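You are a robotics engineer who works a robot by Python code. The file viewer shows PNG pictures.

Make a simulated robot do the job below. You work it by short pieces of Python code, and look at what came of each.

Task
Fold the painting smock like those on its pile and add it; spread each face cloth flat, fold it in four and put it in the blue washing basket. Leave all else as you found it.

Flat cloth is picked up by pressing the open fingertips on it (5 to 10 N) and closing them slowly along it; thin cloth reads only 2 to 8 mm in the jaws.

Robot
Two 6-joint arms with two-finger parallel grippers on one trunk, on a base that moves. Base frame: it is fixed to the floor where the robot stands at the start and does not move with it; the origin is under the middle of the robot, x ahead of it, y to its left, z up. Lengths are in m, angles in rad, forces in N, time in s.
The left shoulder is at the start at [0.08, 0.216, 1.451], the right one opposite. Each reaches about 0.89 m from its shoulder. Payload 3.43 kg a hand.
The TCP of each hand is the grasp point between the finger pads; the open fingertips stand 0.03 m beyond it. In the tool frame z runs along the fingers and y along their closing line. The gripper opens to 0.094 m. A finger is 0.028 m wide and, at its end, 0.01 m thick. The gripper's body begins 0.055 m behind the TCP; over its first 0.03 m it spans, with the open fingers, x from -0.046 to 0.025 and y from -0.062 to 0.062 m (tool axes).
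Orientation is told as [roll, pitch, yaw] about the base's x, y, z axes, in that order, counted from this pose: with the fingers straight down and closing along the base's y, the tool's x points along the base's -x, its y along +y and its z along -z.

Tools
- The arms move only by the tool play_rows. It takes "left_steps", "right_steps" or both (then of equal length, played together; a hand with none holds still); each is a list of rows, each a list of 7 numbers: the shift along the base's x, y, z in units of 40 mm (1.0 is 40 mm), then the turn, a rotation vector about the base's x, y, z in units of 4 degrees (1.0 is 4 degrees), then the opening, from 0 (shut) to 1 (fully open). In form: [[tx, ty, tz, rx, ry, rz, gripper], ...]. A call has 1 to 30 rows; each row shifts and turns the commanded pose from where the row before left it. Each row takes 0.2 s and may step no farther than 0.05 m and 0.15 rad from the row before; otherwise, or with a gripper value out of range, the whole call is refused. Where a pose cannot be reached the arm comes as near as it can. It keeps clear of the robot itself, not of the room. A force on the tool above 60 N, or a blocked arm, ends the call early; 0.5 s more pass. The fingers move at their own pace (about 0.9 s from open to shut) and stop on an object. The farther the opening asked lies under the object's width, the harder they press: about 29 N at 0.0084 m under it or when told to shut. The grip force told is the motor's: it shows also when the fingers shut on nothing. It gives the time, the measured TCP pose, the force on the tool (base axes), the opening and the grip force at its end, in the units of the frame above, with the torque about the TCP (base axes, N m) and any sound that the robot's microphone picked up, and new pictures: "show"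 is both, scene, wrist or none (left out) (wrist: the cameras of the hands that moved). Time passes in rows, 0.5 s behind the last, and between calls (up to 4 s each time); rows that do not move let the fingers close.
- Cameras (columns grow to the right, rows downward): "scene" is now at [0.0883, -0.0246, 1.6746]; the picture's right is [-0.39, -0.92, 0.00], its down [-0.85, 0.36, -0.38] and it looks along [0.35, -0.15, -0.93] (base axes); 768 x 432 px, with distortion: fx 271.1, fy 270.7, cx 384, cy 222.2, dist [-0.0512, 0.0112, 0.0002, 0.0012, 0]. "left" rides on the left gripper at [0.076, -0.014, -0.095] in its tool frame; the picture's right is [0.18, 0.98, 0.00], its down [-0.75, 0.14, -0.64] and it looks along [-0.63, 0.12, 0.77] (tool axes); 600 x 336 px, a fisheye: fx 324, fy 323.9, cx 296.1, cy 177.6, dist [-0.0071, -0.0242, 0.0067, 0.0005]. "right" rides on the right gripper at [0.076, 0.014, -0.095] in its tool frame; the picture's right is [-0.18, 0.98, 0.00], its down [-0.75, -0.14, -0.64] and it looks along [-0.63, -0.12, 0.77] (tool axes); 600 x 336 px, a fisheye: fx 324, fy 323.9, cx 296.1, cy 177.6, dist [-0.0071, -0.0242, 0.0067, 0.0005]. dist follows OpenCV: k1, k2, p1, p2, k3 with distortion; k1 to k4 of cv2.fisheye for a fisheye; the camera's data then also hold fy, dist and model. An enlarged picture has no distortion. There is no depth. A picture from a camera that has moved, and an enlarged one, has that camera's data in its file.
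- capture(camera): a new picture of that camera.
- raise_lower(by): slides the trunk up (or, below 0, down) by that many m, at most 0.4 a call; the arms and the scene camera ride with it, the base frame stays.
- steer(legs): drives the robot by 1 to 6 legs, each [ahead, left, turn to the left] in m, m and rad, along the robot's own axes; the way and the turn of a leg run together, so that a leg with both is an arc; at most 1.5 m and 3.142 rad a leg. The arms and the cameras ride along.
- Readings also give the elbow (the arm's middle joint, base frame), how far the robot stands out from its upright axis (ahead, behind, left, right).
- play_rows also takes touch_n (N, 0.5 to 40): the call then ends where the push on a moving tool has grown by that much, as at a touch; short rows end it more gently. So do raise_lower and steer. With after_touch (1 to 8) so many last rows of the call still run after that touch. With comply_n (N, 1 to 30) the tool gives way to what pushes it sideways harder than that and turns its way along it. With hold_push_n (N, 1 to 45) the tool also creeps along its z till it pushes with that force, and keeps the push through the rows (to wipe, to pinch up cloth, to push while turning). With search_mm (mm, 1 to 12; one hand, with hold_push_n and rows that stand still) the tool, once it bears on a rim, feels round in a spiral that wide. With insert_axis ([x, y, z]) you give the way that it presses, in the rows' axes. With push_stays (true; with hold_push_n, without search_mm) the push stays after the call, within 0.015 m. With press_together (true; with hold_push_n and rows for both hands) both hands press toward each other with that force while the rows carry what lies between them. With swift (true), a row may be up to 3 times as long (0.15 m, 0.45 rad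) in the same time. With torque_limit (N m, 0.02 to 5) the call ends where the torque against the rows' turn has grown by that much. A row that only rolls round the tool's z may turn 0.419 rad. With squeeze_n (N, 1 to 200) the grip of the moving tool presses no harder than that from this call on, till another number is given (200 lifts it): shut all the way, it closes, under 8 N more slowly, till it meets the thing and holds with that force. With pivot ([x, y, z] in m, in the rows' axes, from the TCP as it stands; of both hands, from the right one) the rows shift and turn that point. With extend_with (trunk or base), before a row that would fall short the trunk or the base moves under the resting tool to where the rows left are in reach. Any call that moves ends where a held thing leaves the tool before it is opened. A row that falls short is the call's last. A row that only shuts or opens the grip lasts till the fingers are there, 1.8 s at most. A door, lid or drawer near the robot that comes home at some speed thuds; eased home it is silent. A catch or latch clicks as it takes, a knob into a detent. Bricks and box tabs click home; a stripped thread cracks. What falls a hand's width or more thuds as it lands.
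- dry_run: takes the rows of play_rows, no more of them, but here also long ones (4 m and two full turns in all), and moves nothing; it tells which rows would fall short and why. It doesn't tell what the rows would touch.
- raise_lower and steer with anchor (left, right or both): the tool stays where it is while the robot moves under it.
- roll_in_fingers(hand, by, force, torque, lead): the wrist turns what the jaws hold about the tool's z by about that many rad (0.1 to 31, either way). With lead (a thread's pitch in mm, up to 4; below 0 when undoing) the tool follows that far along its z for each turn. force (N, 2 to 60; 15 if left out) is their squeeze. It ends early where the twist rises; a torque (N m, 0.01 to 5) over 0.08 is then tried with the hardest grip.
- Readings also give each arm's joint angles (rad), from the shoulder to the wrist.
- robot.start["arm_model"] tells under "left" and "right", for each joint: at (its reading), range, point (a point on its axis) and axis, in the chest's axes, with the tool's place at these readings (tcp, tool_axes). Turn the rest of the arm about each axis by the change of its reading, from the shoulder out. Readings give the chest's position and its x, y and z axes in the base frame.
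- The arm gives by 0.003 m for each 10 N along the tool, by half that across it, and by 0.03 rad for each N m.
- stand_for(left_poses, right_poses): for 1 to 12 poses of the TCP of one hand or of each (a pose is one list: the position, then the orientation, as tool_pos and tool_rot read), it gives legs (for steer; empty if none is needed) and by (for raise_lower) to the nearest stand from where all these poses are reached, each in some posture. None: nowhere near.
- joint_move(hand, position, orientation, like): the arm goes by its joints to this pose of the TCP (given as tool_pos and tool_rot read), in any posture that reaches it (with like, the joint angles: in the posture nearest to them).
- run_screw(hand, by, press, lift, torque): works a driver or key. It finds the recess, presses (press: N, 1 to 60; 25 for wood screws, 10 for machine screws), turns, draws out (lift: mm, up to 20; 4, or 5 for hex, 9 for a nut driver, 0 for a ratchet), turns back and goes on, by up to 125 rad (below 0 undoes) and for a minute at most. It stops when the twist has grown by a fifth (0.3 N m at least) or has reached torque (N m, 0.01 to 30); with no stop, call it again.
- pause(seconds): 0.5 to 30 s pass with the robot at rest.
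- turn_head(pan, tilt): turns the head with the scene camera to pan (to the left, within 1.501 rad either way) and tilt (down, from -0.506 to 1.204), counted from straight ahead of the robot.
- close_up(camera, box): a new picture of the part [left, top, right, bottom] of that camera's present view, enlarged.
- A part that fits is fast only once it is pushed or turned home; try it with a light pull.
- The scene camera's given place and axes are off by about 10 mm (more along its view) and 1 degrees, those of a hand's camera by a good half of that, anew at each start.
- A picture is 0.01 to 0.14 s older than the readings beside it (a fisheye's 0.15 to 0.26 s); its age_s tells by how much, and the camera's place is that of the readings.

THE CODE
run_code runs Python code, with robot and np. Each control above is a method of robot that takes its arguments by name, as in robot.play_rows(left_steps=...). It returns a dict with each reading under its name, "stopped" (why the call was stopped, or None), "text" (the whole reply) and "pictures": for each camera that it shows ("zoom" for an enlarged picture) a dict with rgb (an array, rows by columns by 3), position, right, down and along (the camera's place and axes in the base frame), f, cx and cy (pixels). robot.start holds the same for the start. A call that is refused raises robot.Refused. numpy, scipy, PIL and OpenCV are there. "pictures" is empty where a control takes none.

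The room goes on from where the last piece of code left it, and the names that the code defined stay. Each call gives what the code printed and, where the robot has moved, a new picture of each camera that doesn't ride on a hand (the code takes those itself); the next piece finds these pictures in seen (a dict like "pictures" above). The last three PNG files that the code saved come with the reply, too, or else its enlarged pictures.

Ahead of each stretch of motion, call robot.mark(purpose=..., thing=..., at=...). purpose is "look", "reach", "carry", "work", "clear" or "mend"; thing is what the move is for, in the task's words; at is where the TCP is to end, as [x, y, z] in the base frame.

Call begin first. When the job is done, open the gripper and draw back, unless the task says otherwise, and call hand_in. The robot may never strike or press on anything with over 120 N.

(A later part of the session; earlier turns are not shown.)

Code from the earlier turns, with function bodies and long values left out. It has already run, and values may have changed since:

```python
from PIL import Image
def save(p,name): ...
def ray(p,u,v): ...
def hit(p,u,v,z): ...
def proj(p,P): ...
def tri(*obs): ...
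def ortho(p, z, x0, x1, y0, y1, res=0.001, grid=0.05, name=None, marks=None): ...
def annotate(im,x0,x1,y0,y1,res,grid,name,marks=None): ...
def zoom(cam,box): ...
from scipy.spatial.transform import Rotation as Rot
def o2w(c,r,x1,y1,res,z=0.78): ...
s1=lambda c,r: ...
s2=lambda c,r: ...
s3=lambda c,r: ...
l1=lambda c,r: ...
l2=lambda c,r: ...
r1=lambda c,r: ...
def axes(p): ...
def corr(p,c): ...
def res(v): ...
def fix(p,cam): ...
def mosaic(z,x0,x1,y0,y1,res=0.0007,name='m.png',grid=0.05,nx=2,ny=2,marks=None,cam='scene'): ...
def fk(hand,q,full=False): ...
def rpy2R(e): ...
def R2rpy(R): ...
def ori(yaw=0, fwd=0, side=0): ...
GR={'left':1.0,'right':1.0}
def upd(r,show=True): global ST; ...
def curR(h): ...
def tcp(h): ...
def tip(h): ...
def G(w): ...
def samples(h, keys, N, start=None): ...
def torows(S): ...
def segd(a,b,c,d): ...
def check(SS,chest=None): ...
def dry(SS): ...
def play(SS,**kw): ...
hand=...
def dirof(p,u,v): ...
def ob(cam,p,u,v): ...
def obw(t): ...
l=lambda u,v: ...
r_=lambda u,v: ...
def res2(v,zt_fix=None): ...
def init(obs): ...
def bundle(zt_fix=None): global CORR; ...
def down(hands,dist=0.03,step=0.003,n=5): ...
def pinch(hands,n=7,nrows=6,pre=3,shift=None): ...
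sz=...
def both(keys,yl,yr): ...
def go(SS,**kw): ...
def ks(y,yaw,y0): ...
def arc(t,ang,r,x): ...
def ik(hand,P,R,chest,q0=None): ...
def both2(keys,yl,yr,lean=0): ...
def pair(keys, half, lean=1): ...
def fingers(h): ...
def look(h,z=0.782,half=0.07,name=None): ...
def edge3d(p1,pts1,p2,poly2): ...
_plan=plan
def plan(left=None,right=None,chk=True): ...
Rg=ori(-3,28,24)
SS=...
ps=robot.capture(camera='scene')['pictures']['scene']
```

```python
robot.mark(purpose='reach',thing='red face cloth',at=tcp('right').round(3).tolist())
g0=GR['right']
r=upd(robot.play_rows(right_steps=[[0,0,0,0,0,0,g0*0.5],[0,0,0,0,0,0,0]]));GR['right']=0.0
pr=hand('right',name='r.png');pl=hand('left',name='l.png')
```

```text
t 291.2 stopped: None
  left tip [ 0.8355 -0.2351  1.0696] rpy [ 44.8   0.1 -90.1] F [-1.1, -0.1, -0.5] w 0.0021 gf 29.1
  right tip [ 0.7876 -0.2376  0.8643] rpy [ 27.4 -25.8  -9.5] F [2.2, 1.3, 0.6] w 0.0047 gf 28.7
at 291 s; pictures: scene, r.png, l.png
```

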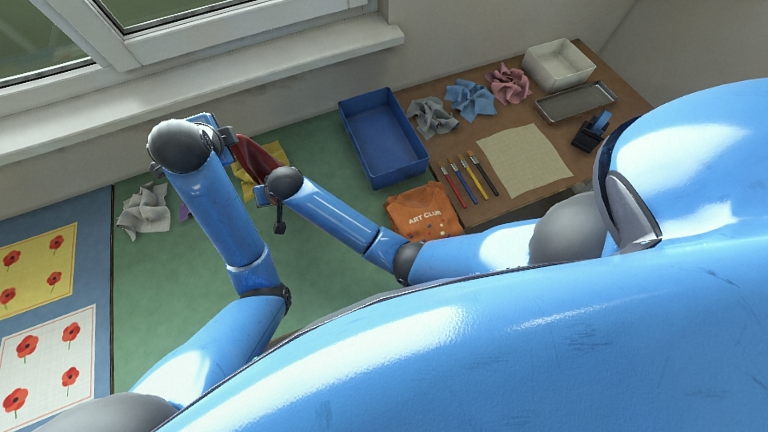

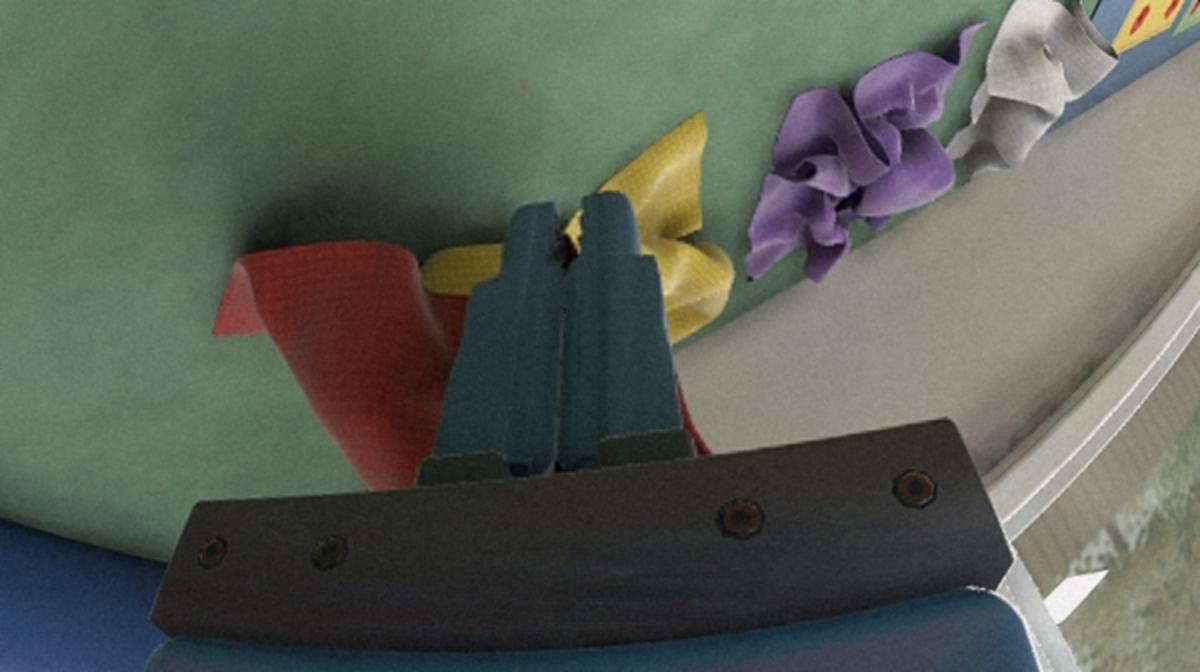

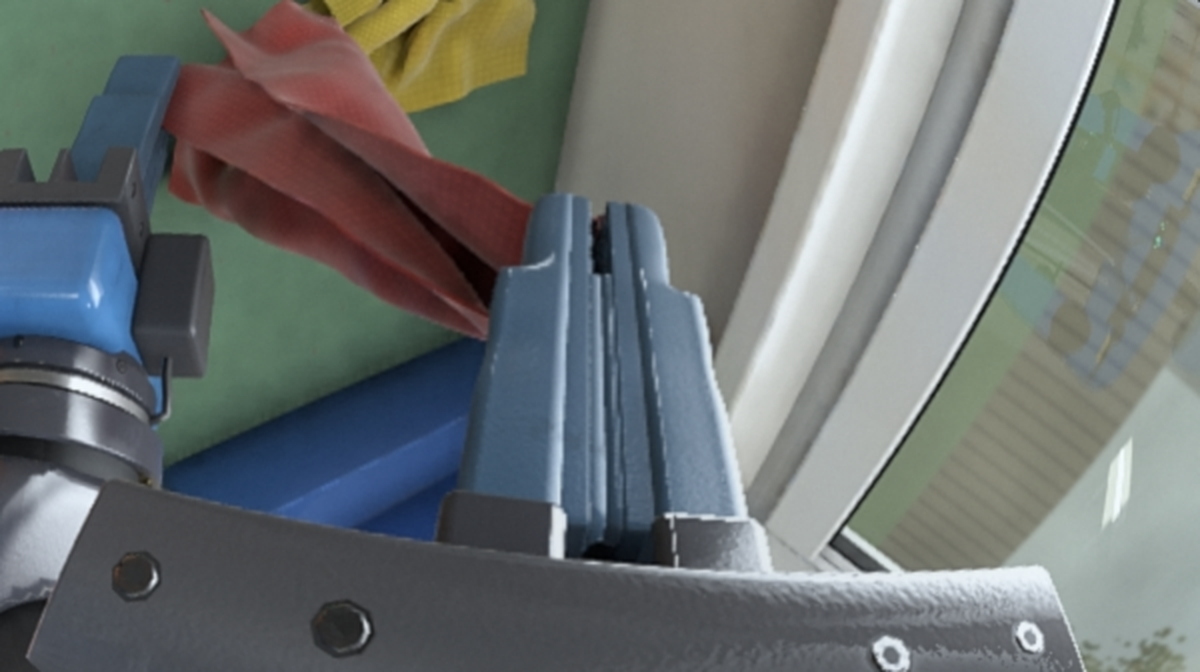

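```python
L=[(3,[0.8355,-0.232,1.07],ori(-90,45),0),(12,[0.835,-0.215,1.07],ori(-90,45),0)]
R=[(4,[0.795,-0.315,0.892],ori(20,32,16),0),(8,[0.815,-0.392,0.965],ori(58,40,6),0),(12,[0.835,-0.425,1.07],ori(90,45,0),0)]
SS=plan(left=L,right=R)
print([round(float(np.linalg.norm(a[0]-b[0])),3) for a,b in zip(SS['left'],SS['right'])])
r=dry(SS)
```

```text
left max step 0.002 m 0.001 rad unreached [] camlow 1.133 q [-0.1   0.38  0.    2.25 -0.07 -1.84 -1.52]
right max step 0.024 m 0.137 rad unreached [] camlow 0.906 q [-0.48  0.46  0.    2.09 -0.34 -1.81 -1.3 ]
arm axes gap min 0.154 at 0
[0.211, 0.21, 0.207, 0.205, 0.203, 0.201, 0.201, 0.2, 0.2, 0.199, 0.2, 0.201, 0.201, 0.201, 0.2, 0.202, 0.205, 0.208, 0.21]
every row is in reach
at 291 s; pictures: scene
```

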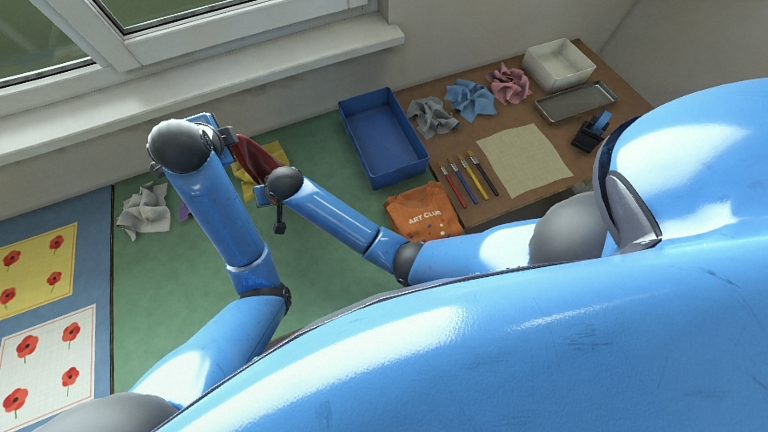

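```python
robot.mark(purpose='work',thing='red face cloth',at=[0.814,-0.425,1.091])
play(SS)
pr=hand('right',name='r.png');pl=hand('left',name='l.png')
q=sz([180,80,380,230],'s.png')
```

```text
t 295.3 stopped: None
  left tip [ 0.8348 -0.215   1.0704] rpy [ 45.2  -0.1 -89.6] F [-0.1, 0.5, 0.6] w 0.0021 gf 29.0
  right tip [ 0.8343 -0.4252  1.0702] rpy [-44.9  -0.2  90.2] F [2.1, 0.5, 1.3] w 0.0047 gf 28.5
at 297 s; pictures: scene, r.png, l.png, s.png
```

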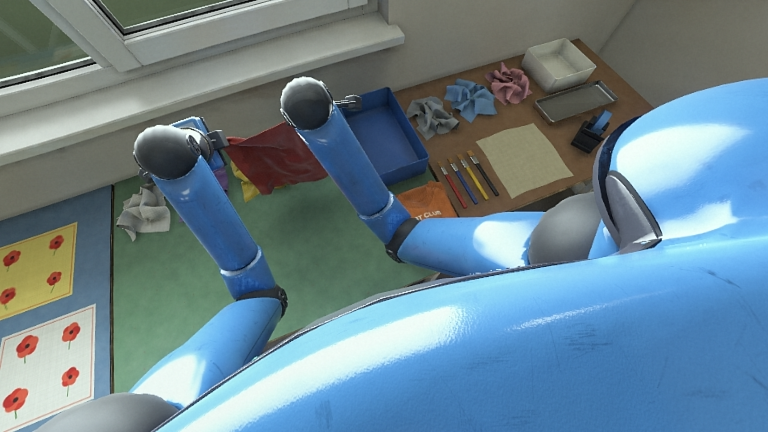

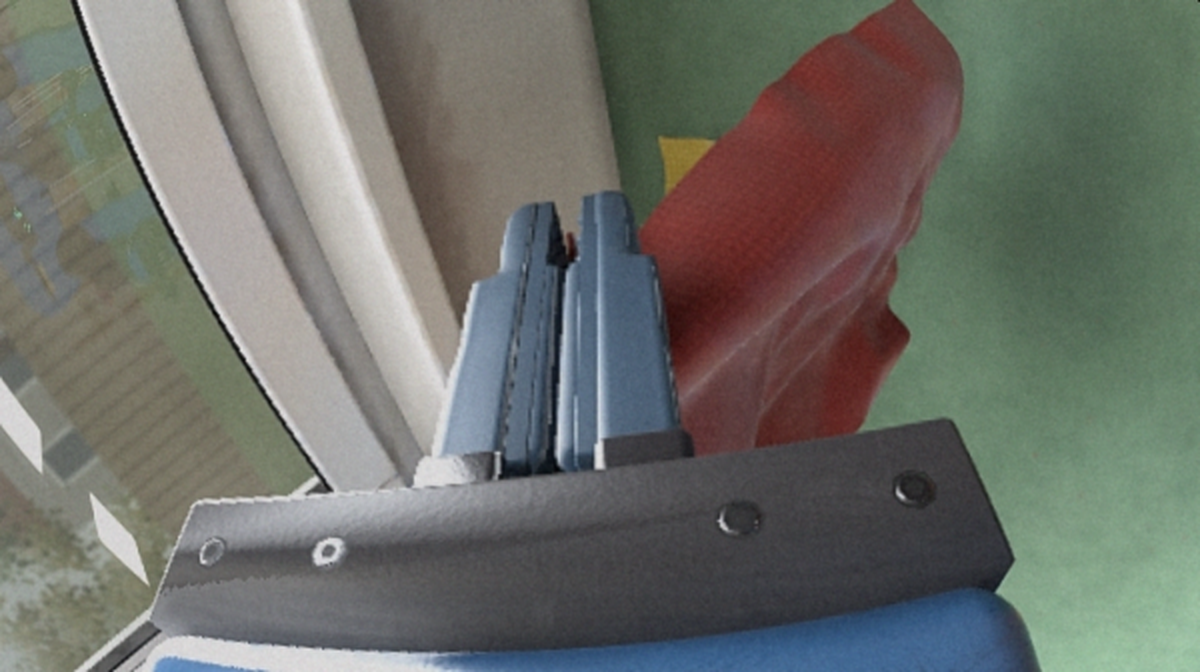

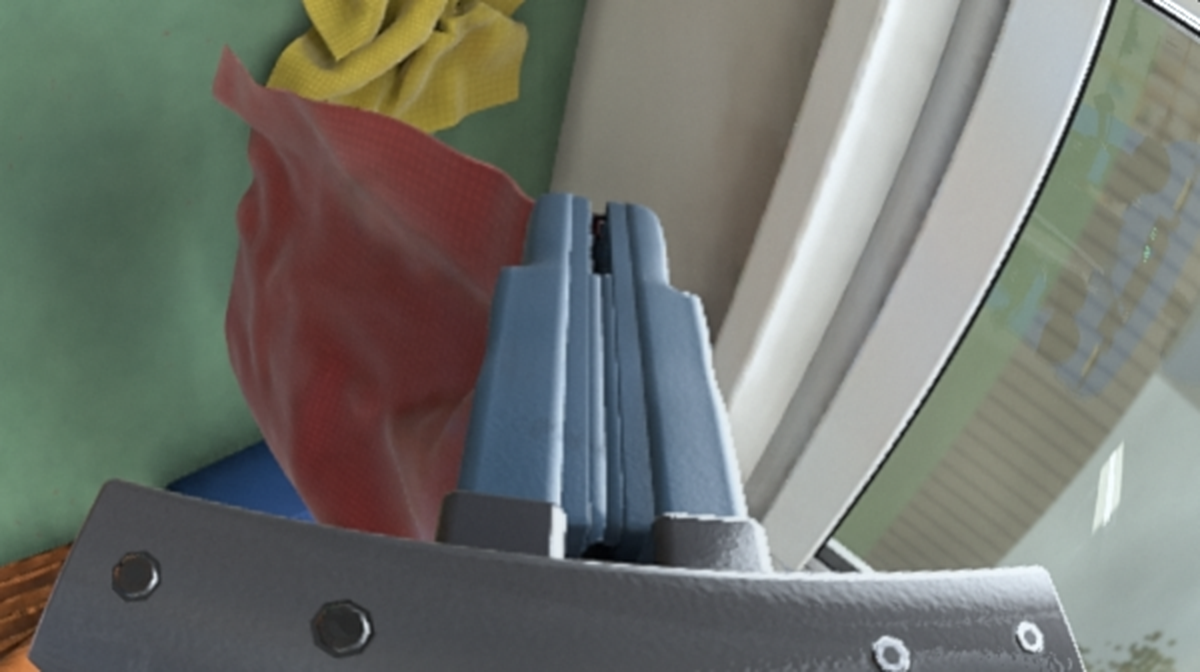

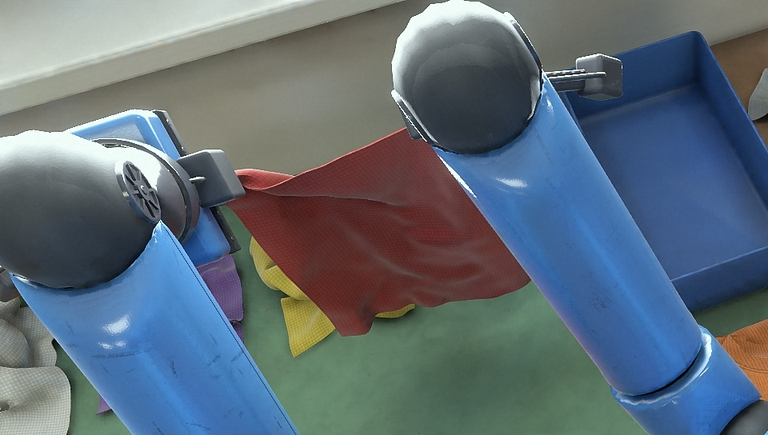

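```python
q1=sz([215,110,315,166],'s1.png')
ps=q
# back-project onto the plane x=0.835
def hitx(p,u,v,x):
    o,d=ray(p,u,v); return (o+d*(x-o[0])/d[0]).round(4)
for uv in [(236,170),(296,176),(350,152),(405,128),(228,205),(342,336),(368,332),(527,282)]:
    print(uv,hitx(q,*uv,0.835))
print(proj(q,[tip('left'),tip('right')]))
PL=fix(pl,'left');PR=fix(pr,'right')
print(tri((q,342,336),(PL,228/2,45/2)), tri((q,342,336),(PR,908/2,336/2)))
```

```text
(236, 170) [ 0.835  -0.2437  1.0734]
(296, 176) [ 0.835  -0.2789  1.0498]
(350, 152) [ 0.835  -0.3263  1.0558]
(405, 128) [ 0.835  -0.3745  1.0615]
(228, 205) [ 0.835  -0.2201  1.0435]
(342, 336) [ 0.835  -0.2167  0.8292]
(368, 332) [ 0.835  -0.2414  0.8203]
(527, 282) [ 0.835  -0.4201  0.8074]
[[201.25551594 184.94738862]
 [461.91118056 100.91880878]]
(array([ 0.8315, -0.2192,  0.8356]), [0.0012, 0.0012]) (array([ 0.8364, -0.2175,  0.8195]), [0.0053, 0.0053])
at 297 s; pictures: s1.png
```

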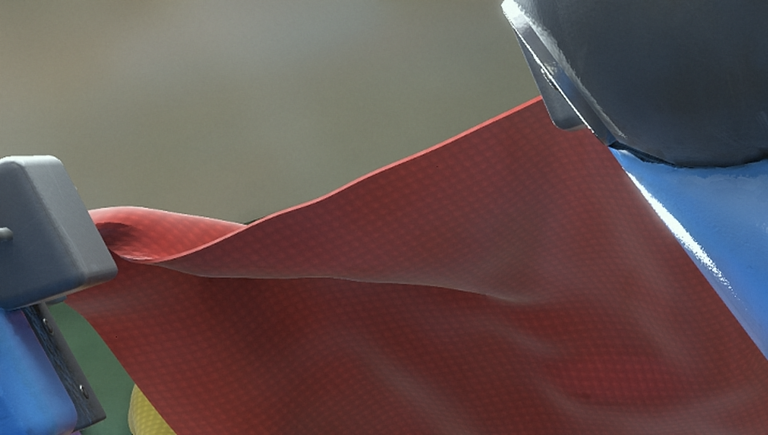

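```python
keys=[(3,0.824,0,1.052,45,0),(8,0.748,0,0.965,45,0),(13,0.648,0,0.862,42,0),(17,0.574,0,0.801,36,0),(19,0.556,0,0.791,33,0)]
SS=plan(**both2(keys,-0.211,-0.429,0))
robot.mark(purpose='work',thing='red face cloth',at=[0.54,-0.429,0.816])
go(SS)
pr=hand('right',name='r.png');pl=hand('left',name='l.png')
im,zz=mosaic(0.782,0.48,0.92,-0.54,-0.10,0.0006,'m.png')
```

```text
left max step 0.030 m 0.033 rad unreached [] camlow 0.871 q [-0.27 -0.68  0.    2.34 -0.16 -1.1  -1.27]
right max step 0.030 m 0.033 rad unreached [] camlow 0.871 q [-1.01 -0.39  0.    2.19 -0.48 -1.48 -0.6 ]
arm axes gap min 0.210 at 0
every row is in reach
t 300.9 stopped: None
  left tip [ 0.5561 -0.2105  0.7907] rpy [ 33.2   0.1 -90.1] F [0.7, 0.0, 2.3] w 0.0021 gf 28.7
  right tip [ 0.5555 -0.429   0.791 ] rpy [-33.    0.1  90.2] F [1.6, 0.8, 1.9] w 0.0047 gf 29.0
at 301 s; pictures: scene, r.png, l.png, m.png
```

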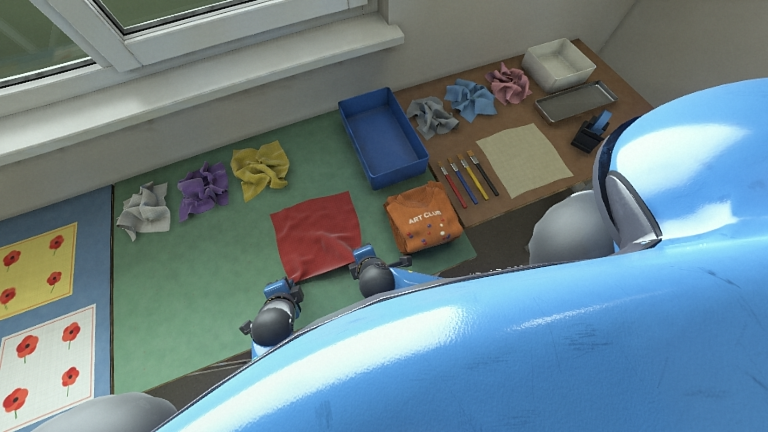

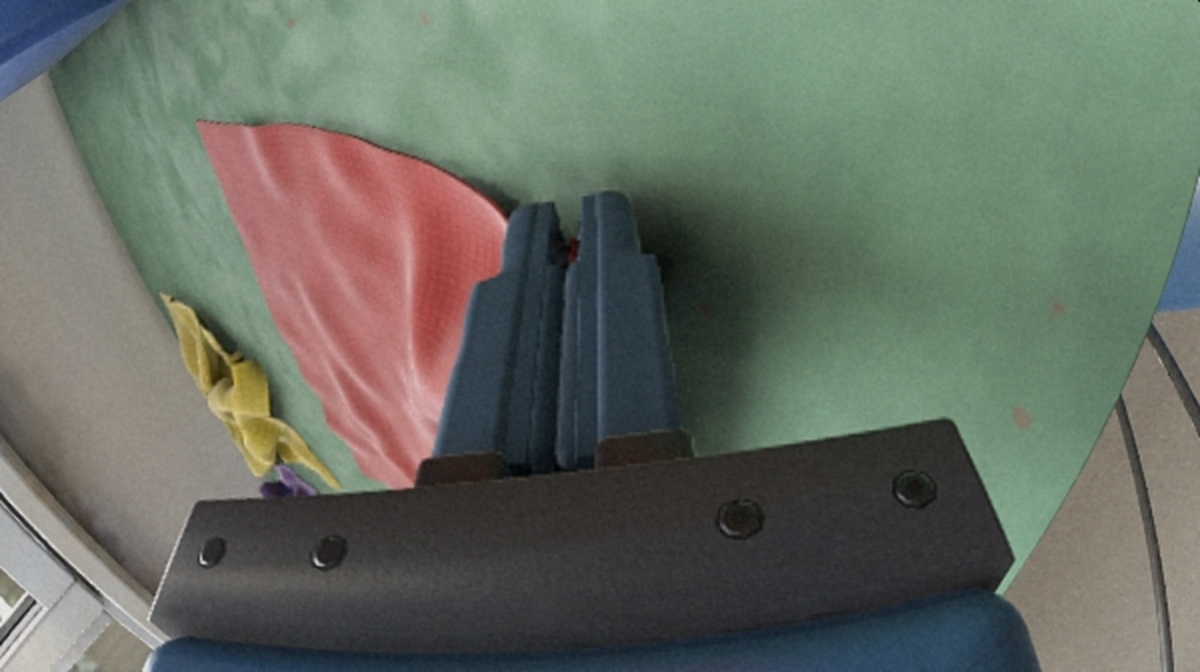

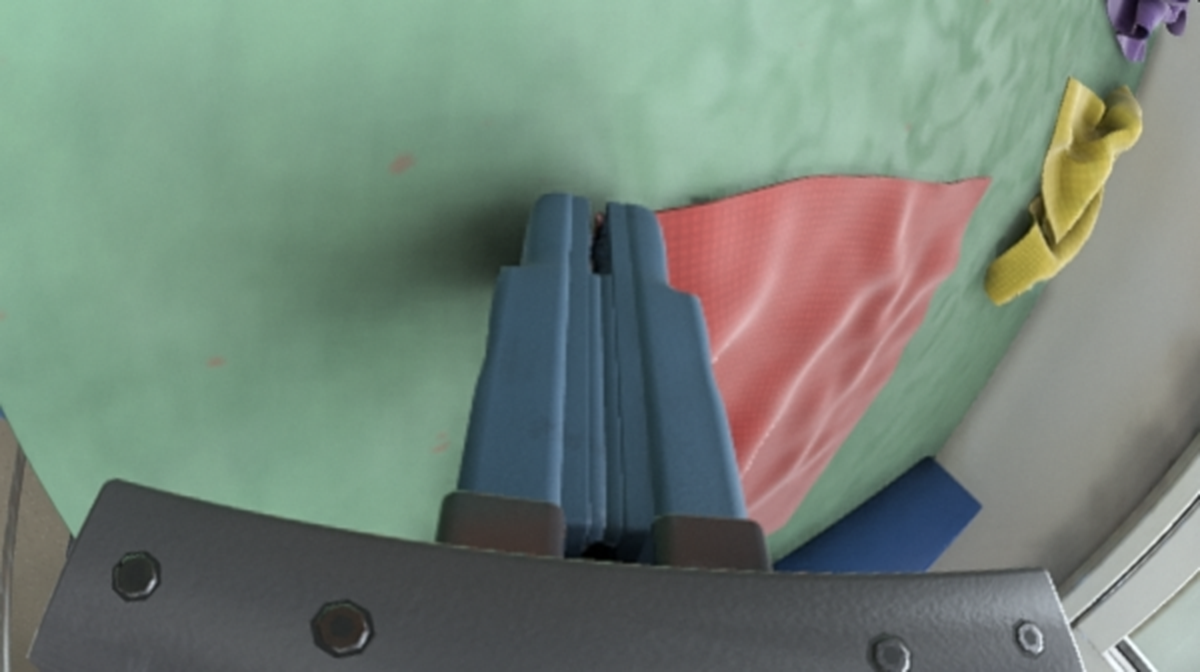

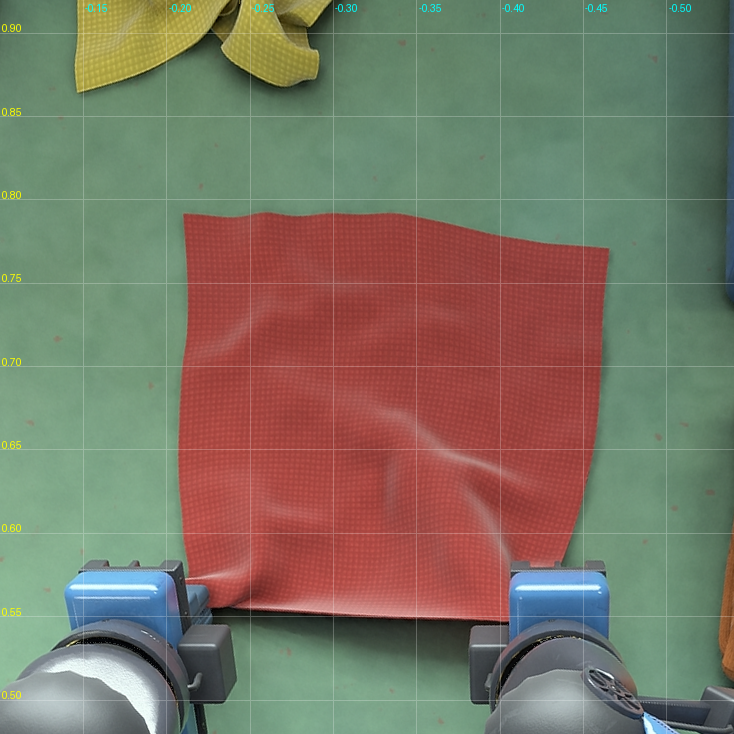

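```python
L=[(3,[0.548,-0.211,0.7935],ori(-90,26),G(0.034)),(5,[0.532,-0.209,0.800],ori(-90,24),G(0.036)),(9,[0.53,-0.205,0.86],ori(-90,20),G(0.036))]
R=[(3,[0.548,-0.432,0.7935],ori(90,26),G(0.034)),(5,[0.530,-0.436,0.800],ori(90,24),G(0.036)),(9,[0.53,-0.436,0.86],ori(90,20),G(0.036))]
SS=plan(left=L,right=R)
robot.mark(purpose='clear',thing='red face cloth',at=[0.52,-0.436,0.888])
go(SS)
pr=hand('right',name='r.png');pl=hand('left',name='l.png')
im,zz=mosaic(0.782,0.48,0.92,-0.54,-0.10,0.0006,'m.png')
```

```text
left max step 0.021 m 0.055 rad unreached [(8, 3), (9, 10)] camlow 0.870 q [-0.19 -0.55  0.    2.56 -0.07 -1.68 -1.4 ]
right max step 0.021 m 0.054 rad unreached [] camlow 0.871 q [-0.91 -0.29  0.    2.42 -0.29 -1.9  -0.79]
arm axes gap min 0.218 at 0
left hand would fall short: row 9 (row 9: joint 3 at its end (1 is at the shoulder); short by 0.01 m and 0.0 rad; the last pose is in reach with the trunk moved by 0.05 m; with extend_with the robot looks for a place from which the rows are in reach)
Traceback (most recent call last):
  File "code95", line 5, in <module>
    go(SS)
    ~~^^^^
  File "code20", line 6, in go
    raise RuntimeError('not in reach')
RuntimeError: not in reach
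at 301 s; pictures: scene
```

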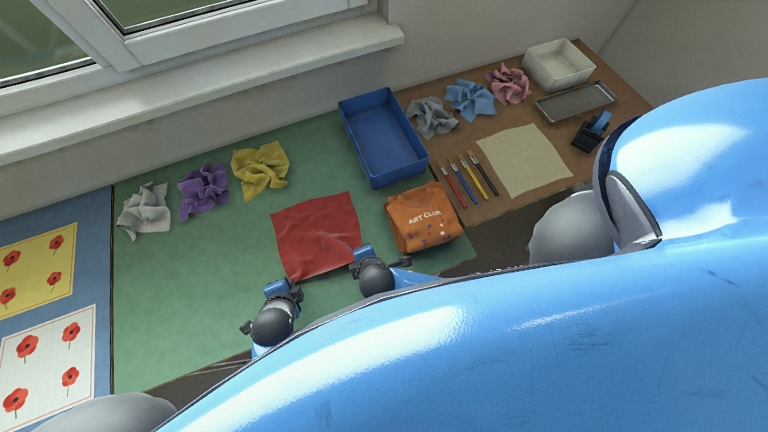

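```python
L=[(3,[0.548,-0.211,0.7935],ori(-90,26),G(0.034)),(5,[0.532,-0.208,0.800],ori(-90,23),G(0.036)),(8,[0.532,-0.198,0.832],ori(-90,14),G(0.036))]
R=[(3,[0.548,-0.432,0.7935],ori(90,26),G(0.034)),(5,[0.530,-0.436,0.800],ori(90,23),G(0.036)),(8,[0.53,-0.44,0.832],ori(90,14),G(0.036))]
SS=plan(left=L,right=R)
robot.mark(purpose='clear',thing='red face cloth',at=[0.523,-0.44,0.861])
go(SS)
pr=hand('right',name='r.png');pl=hand('left',name='l.png')
im,zz=mosaic(0.782,0.48,0.92,-0.54,-0.10,0.0006,'m.png')
```

```text
left max step 0.016 m 0.068 rad unreached [] camlow 0.870 q [-0.11 -0.5   0.    2.49 -0.03 -1.74 -1.47]
right max step 0.015 m 0.068 rad unreached [] camlow 0.871 q [-0.82 -0.28  0.    2.34 -0.19 -1.89 -0.83]
arm axes gap min 0.218 at 0
every row is in reach
t 303.2 stopped: None
  left tip [ 0.5317 -0.198   0.8328] rpy [ 13.9  -0.2 -90.2] F [-0.7, -1.0, 0.5] w 0.0367 gf 0.1
  right tip [ 0.5303 -0.4406  0.8319] rpy [-14.2   0.2  90. ] F [2.9, -0.3, -0.8] w 0.0351 gf 0.1
at 303 s; pictures: scene, r.png, l.png, m.png
```

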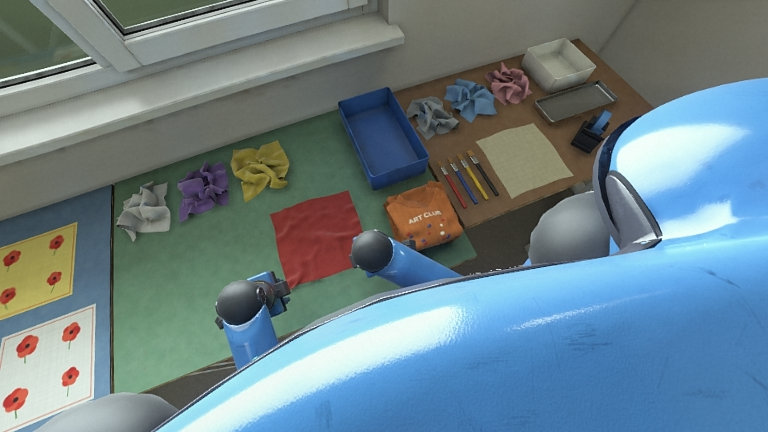

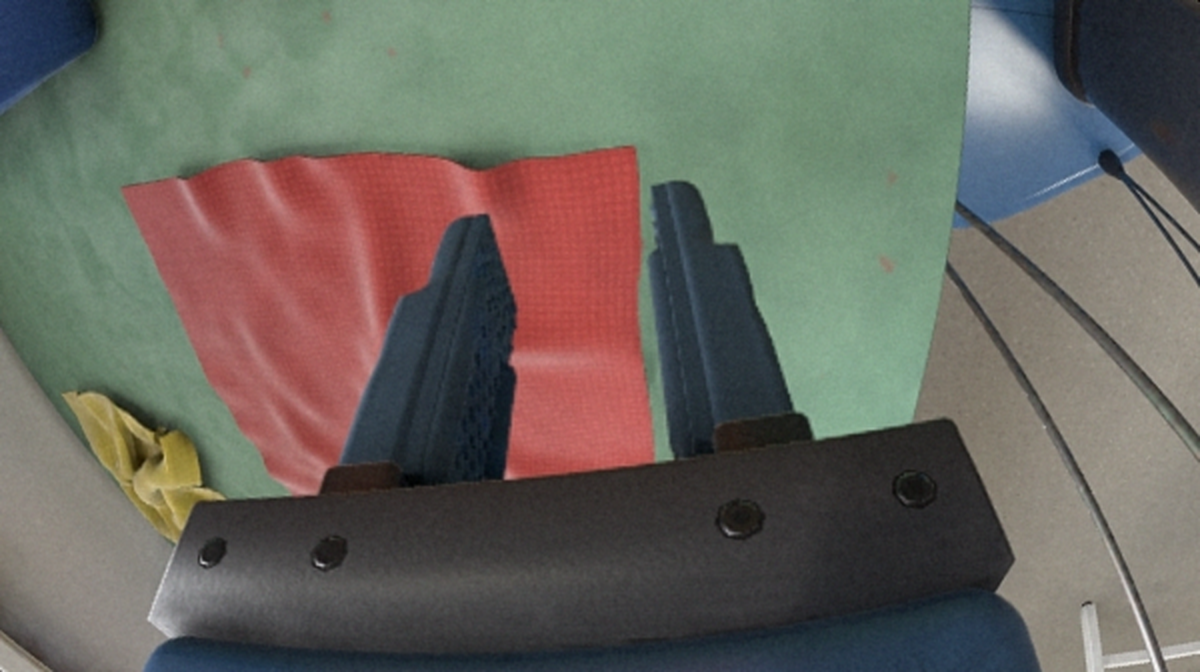

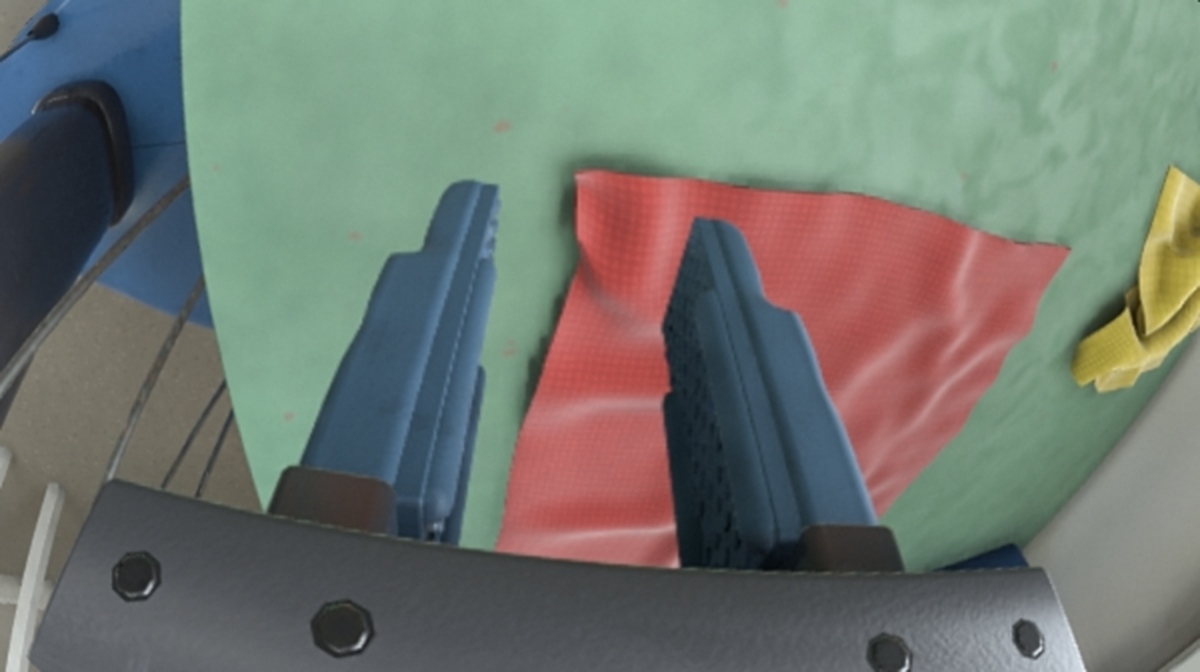

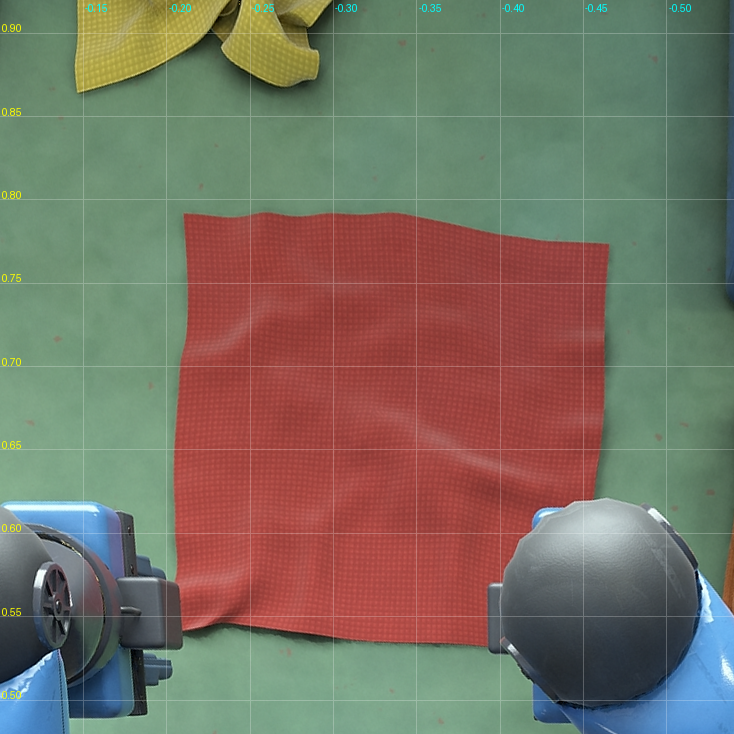

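```python
PL=fix(pl,'left');PR=fix(pr,'right')
print('near right',hit(PR,636/2,147/2,0.781),'far right',hit(PR,122/2,187/2,0.781))
print('near left',hit(PL,576/2,174/2,0.781),hit(PL,576/2,174/2,0.79),'far left',hit(PL,1070/2,248/2,0.781))
ortho(PR,0.781,0.50,0.82,-0.52,-0.30,0.0004,0.02,'or.png');ortho(PL,0.781,0.50,0.82,-0.36,-0.14,0.0004,0.02,'ol.png')
uv=proj(ps:=fix(robot.capture(camera='scene')['pictures']['scene'],'scene'),[[0.55,-0.22,0.78]])[0]
q=sz([uv[0]-40,uv[1]-25,uv[0]+40,uv[1]+20],'s1.png')
```

```text
near right [ 0.52522798 -0.44336562  0.781     ] far right [ 0.76783216 -0.46181324  0.781     ]
near left [ 0.54213547 -0.20329134  0.781     ] [ 0.53937319 -0.19910039  0.79      ] far left [ 0.79446806 -0.2088679   0.781     ]
at 303 s; pictures: or.png, ol.png, s1.png
```

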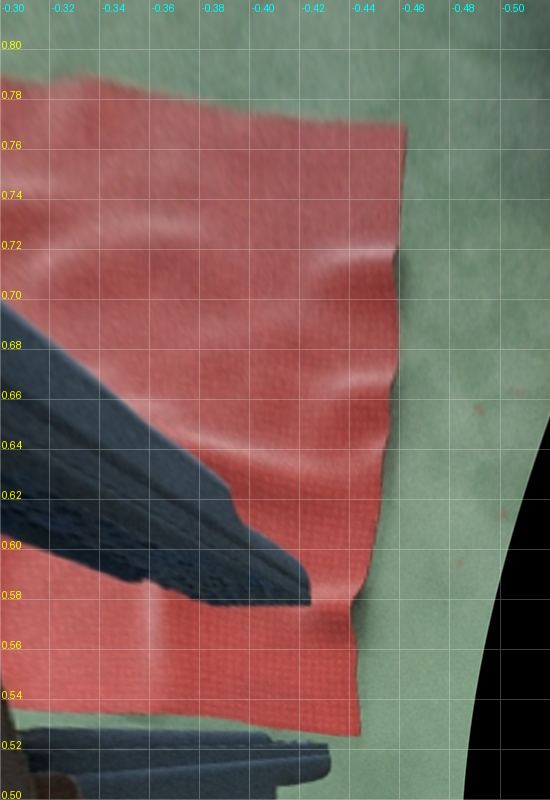

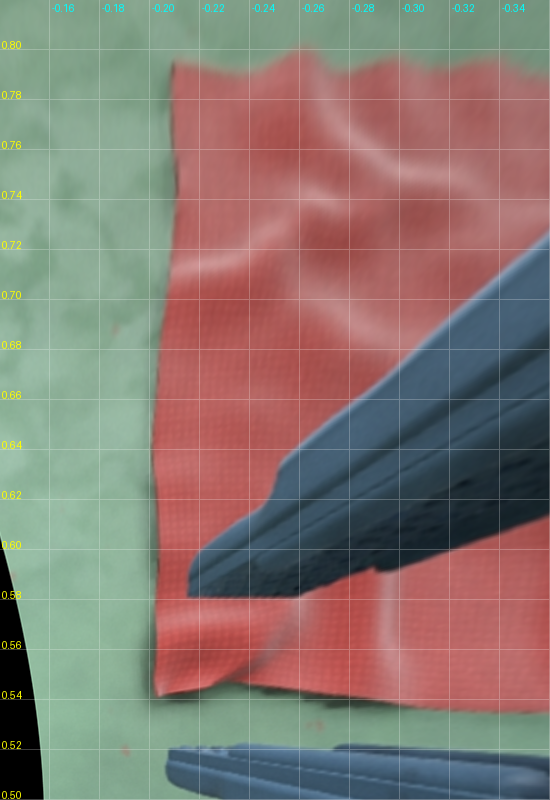

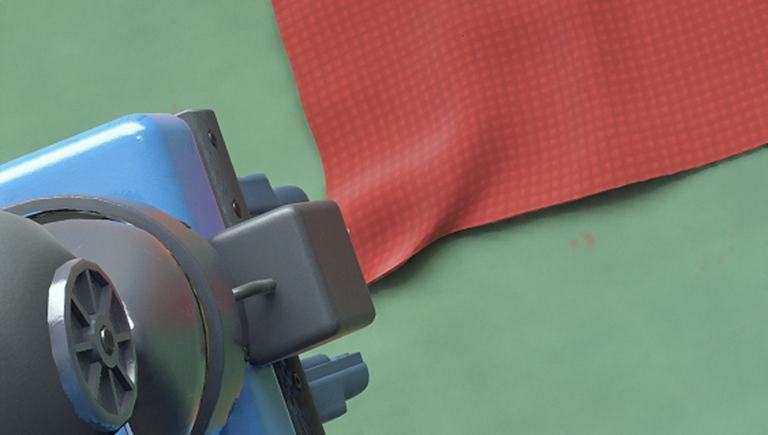

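```python
def yw(a,h,f=0,s=0): return Rot.from_euler('z',a,degrees=True).as_matrix()@ori(-90 if h=='left' else 90,f,s)
a=-4.0;w=G(0.032)
L=[(5,[0.635,-0.216,0.826],yw(a,'left',3),w),(8,[0.664,-0.220,0.800],yw(a,'left'),w),(10,[0.665,-0.220,0.7845],yw(a,'left'),w)]
R=[(5,[0.622,-0.438,0.826],yw(a,'right',3),w),(8,[0.648,-0.438,0.800],yw(a,'right'),w),(10,[0.649,-0.438,0.7845],yw(a,'right'),w)]
SS=plan(left=L,right=R)
robot.mark(purpose='reach',thing='red face cloth',at=[0.649,-0.438,0.811])
go(SS)
r=pinch(['left','right'],n=7,nrows=5,pre=2)
pr=hand('right',name='r.png');pl=hand('left',name='l.png')
im,zz=mosaic(0.782,0.48,0.92,-0.54,-0.10,0.0006,'m.png')
```

```text
left max step 0.029 m 0.055 rad unreached [(5, 5), (6, 6), (7, 3)] camlow 0.884 q [-0.11  0.02  0.    1.92  0.   -1.94 -1.53]
right max step 0.026 m 0.056 rad unreached [(4, 3), (5, 6), (6, 5)] camlow 0.884 q [-0.48  0.08  0.    1.84  0.   -1.93 -1.03]
arm axes gap min 0.219 at 8
left hand would fall short: row 5 (row 5: joint 5 at its end (1 is at the shoulder); short by 0.009 m and 0.017 rad; another posture of the arm reaches the last pose; with extend_with the robot looks for a place from which the rows are in reach)
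right hand would fall short: row 5 (row 5: joint 5 at its end (1 is at the shoulder); short by 0.009 m and 0.017 rad; another posture of the arm reaches the last pose; with extend_with the robot looks for a place from which the rows are in reach)
Traceback (most recent call last):
  File "code98", line 7, in <module>
    go(SS)
    ~~^^^^
  File "code20", line 6, in go
    raise RuntimeError('not in reach')
RuntimeError: not in reach
at 303 s; pictures: scene
```

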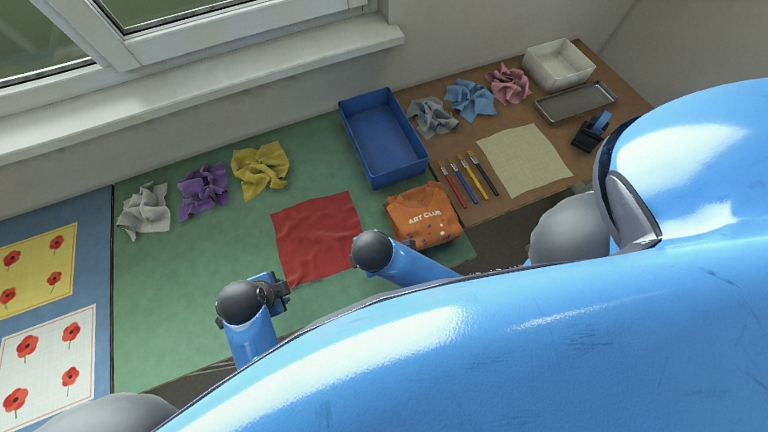

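```python
L=[(5,[0.635,-0.216,0.818],yw(a,'left',7),w),(8,[0.664,-0.220,0.796],yw(a,'left',1.5),w),(10,[0.665,-0.220,0.7845],yw(a,'left'),w)]
R=[(5,[0.622,-0.438,0.818],yw(a,'right',7),w),(8,[0.648,-0.438,0.796],yw(a,'right',1.5),w),(10,[0.649,-0.438,0.7845],yw(a,'right'),w)]
SS=plan(left=L,right=R)
go(SS)
r=pinch(['left','right'],n=7,nrows=5,pre=2)
pr=hand('right',name='r.png');pl=hand('left',name='l.png')
im,zz=mosaic(0.782,0.48,0.92,-0.54,-0.10,0.0006,'m.png')
```

```text
left max step 0.029 m 0.036 rad unreached [] camlow 0.884 q [-0.11  0.02  0.    1.92  0.   -1.94 -1.53]
right max step 0.025 m 0.038 rad unreached [] camlow 0.884 q [-0.48  0.08  0.    1.84  0.   -1.93 -1.03]
arm axes gap min 0.219 at 8
every row is in reach
t 305.7 stopped: None
  left tip [ 0.666  -0.2201  0.784 ] rpy [ -0.1   0.3 -94. ] F [-0.7, -0.8, 0.5] w 0.0338 gf 0.0
  right tip [ 0.6494 -0.4376  0.7843] rpy [ 0.2  0.1 86. ] F [2.2, 0.9, 1.4] w 0.032 gf 0.1
t 318.4 stopped: None
  left tip [ 0.6657 -0.2202  0.7814] rpy [  0.1   0.3 -93.9] F [-0.8, 1.3, 7.0] w 0.0026 gf 13.4
  right tip [ 0.6485 -0.438   0.7819] rpy [ 0.1  0.  86.1] F [2.0, 1.0, 6.9] w 0.0023 gf 29.3
at 318 s; pictures: scene, r.png, l.png, m.png
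```

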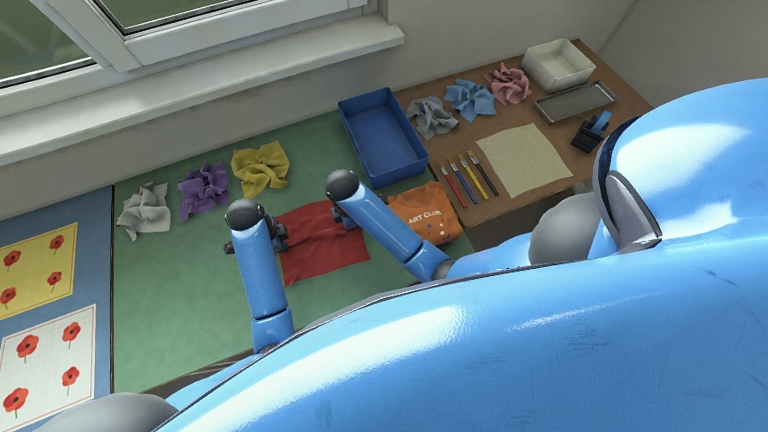

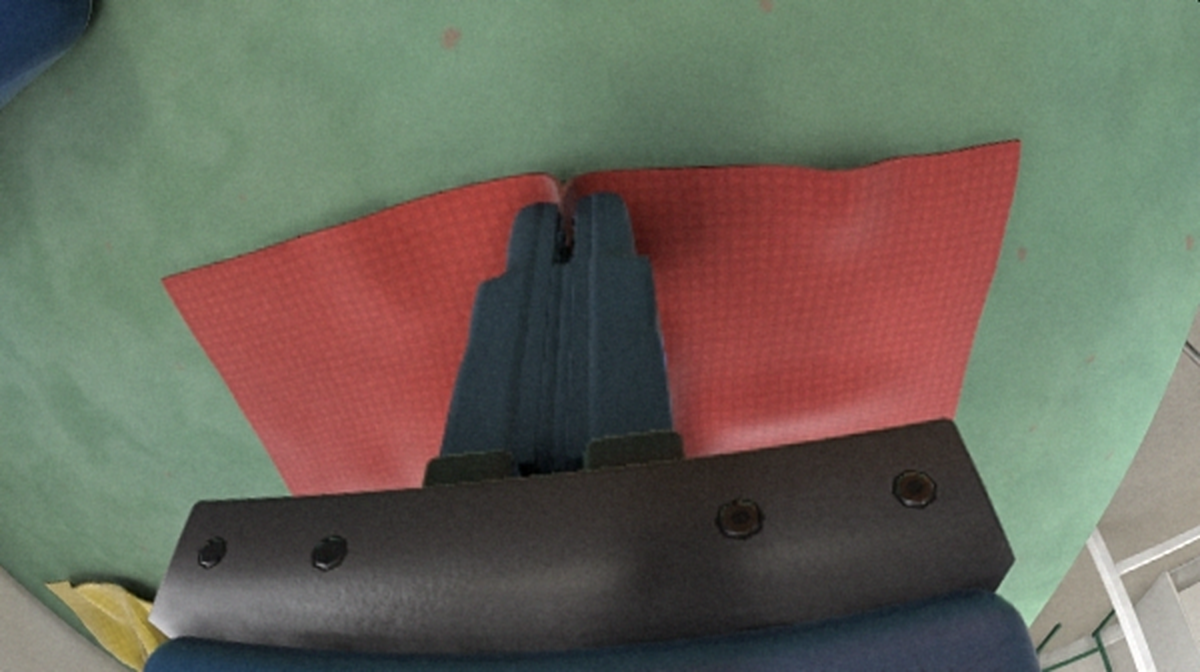

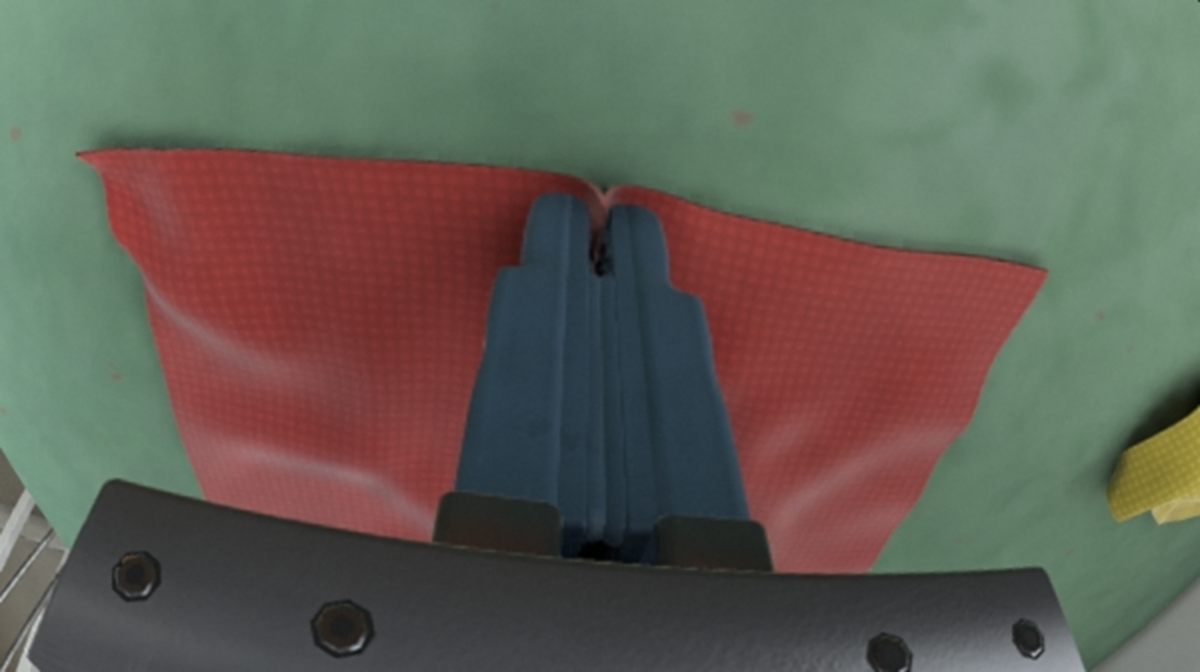

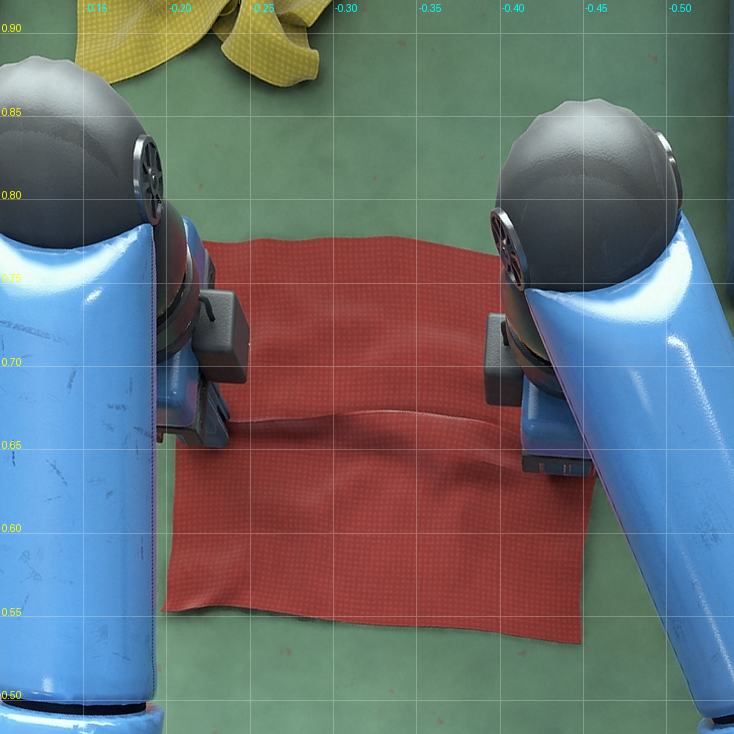

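```python
keys=[(3,0.663,-0.329,0.812,-3.5,7,0),(7,0.70,-0.329,0.875,-2,20,0),(11,0.755,-0.329,0.925,0,32,0)]
SS=plan(**pair(keys,0.1105,lean=0))
robot.mark(purpose='work',thing='red face cloth',at=[0.739,-0.4395,0.95])
go(SS)
pr=hand('right',name='r.png');pl=hand('left',name='l.png')
q=sz([220,130,400,260],'s1.png')
```

```text
left max step 0.022 m 0.070 rad unreached [] camlow 0.882 q [-0.12  0.06  0.    2.24 -0.06 -1.74 -1.48]
right max step 0.023 m 0.070 rad unreached [] camlow 0.882 q [-0.49  0.16  0.    2.11 -0.26 -1.76 -1.19]
arm axes gap min 0.217 at 0
every row is in reach
t 321.2 stopped: None
  left tip [ 0.754  -0.2186  0.9222] rpy [ 31.8   0.  -90.1] F [-0.4, 0.5, 0.7] w 0.0026 gf 13.9
  right tip [ 0.756  -0.4392  0.923 ] rpy [-32.    0.2  89.8] F [3.4, 0.5, 2.9] w 0.0023 gf 28.5
at 323 s; pictures: scene, r.png, l.png, s1.png
```

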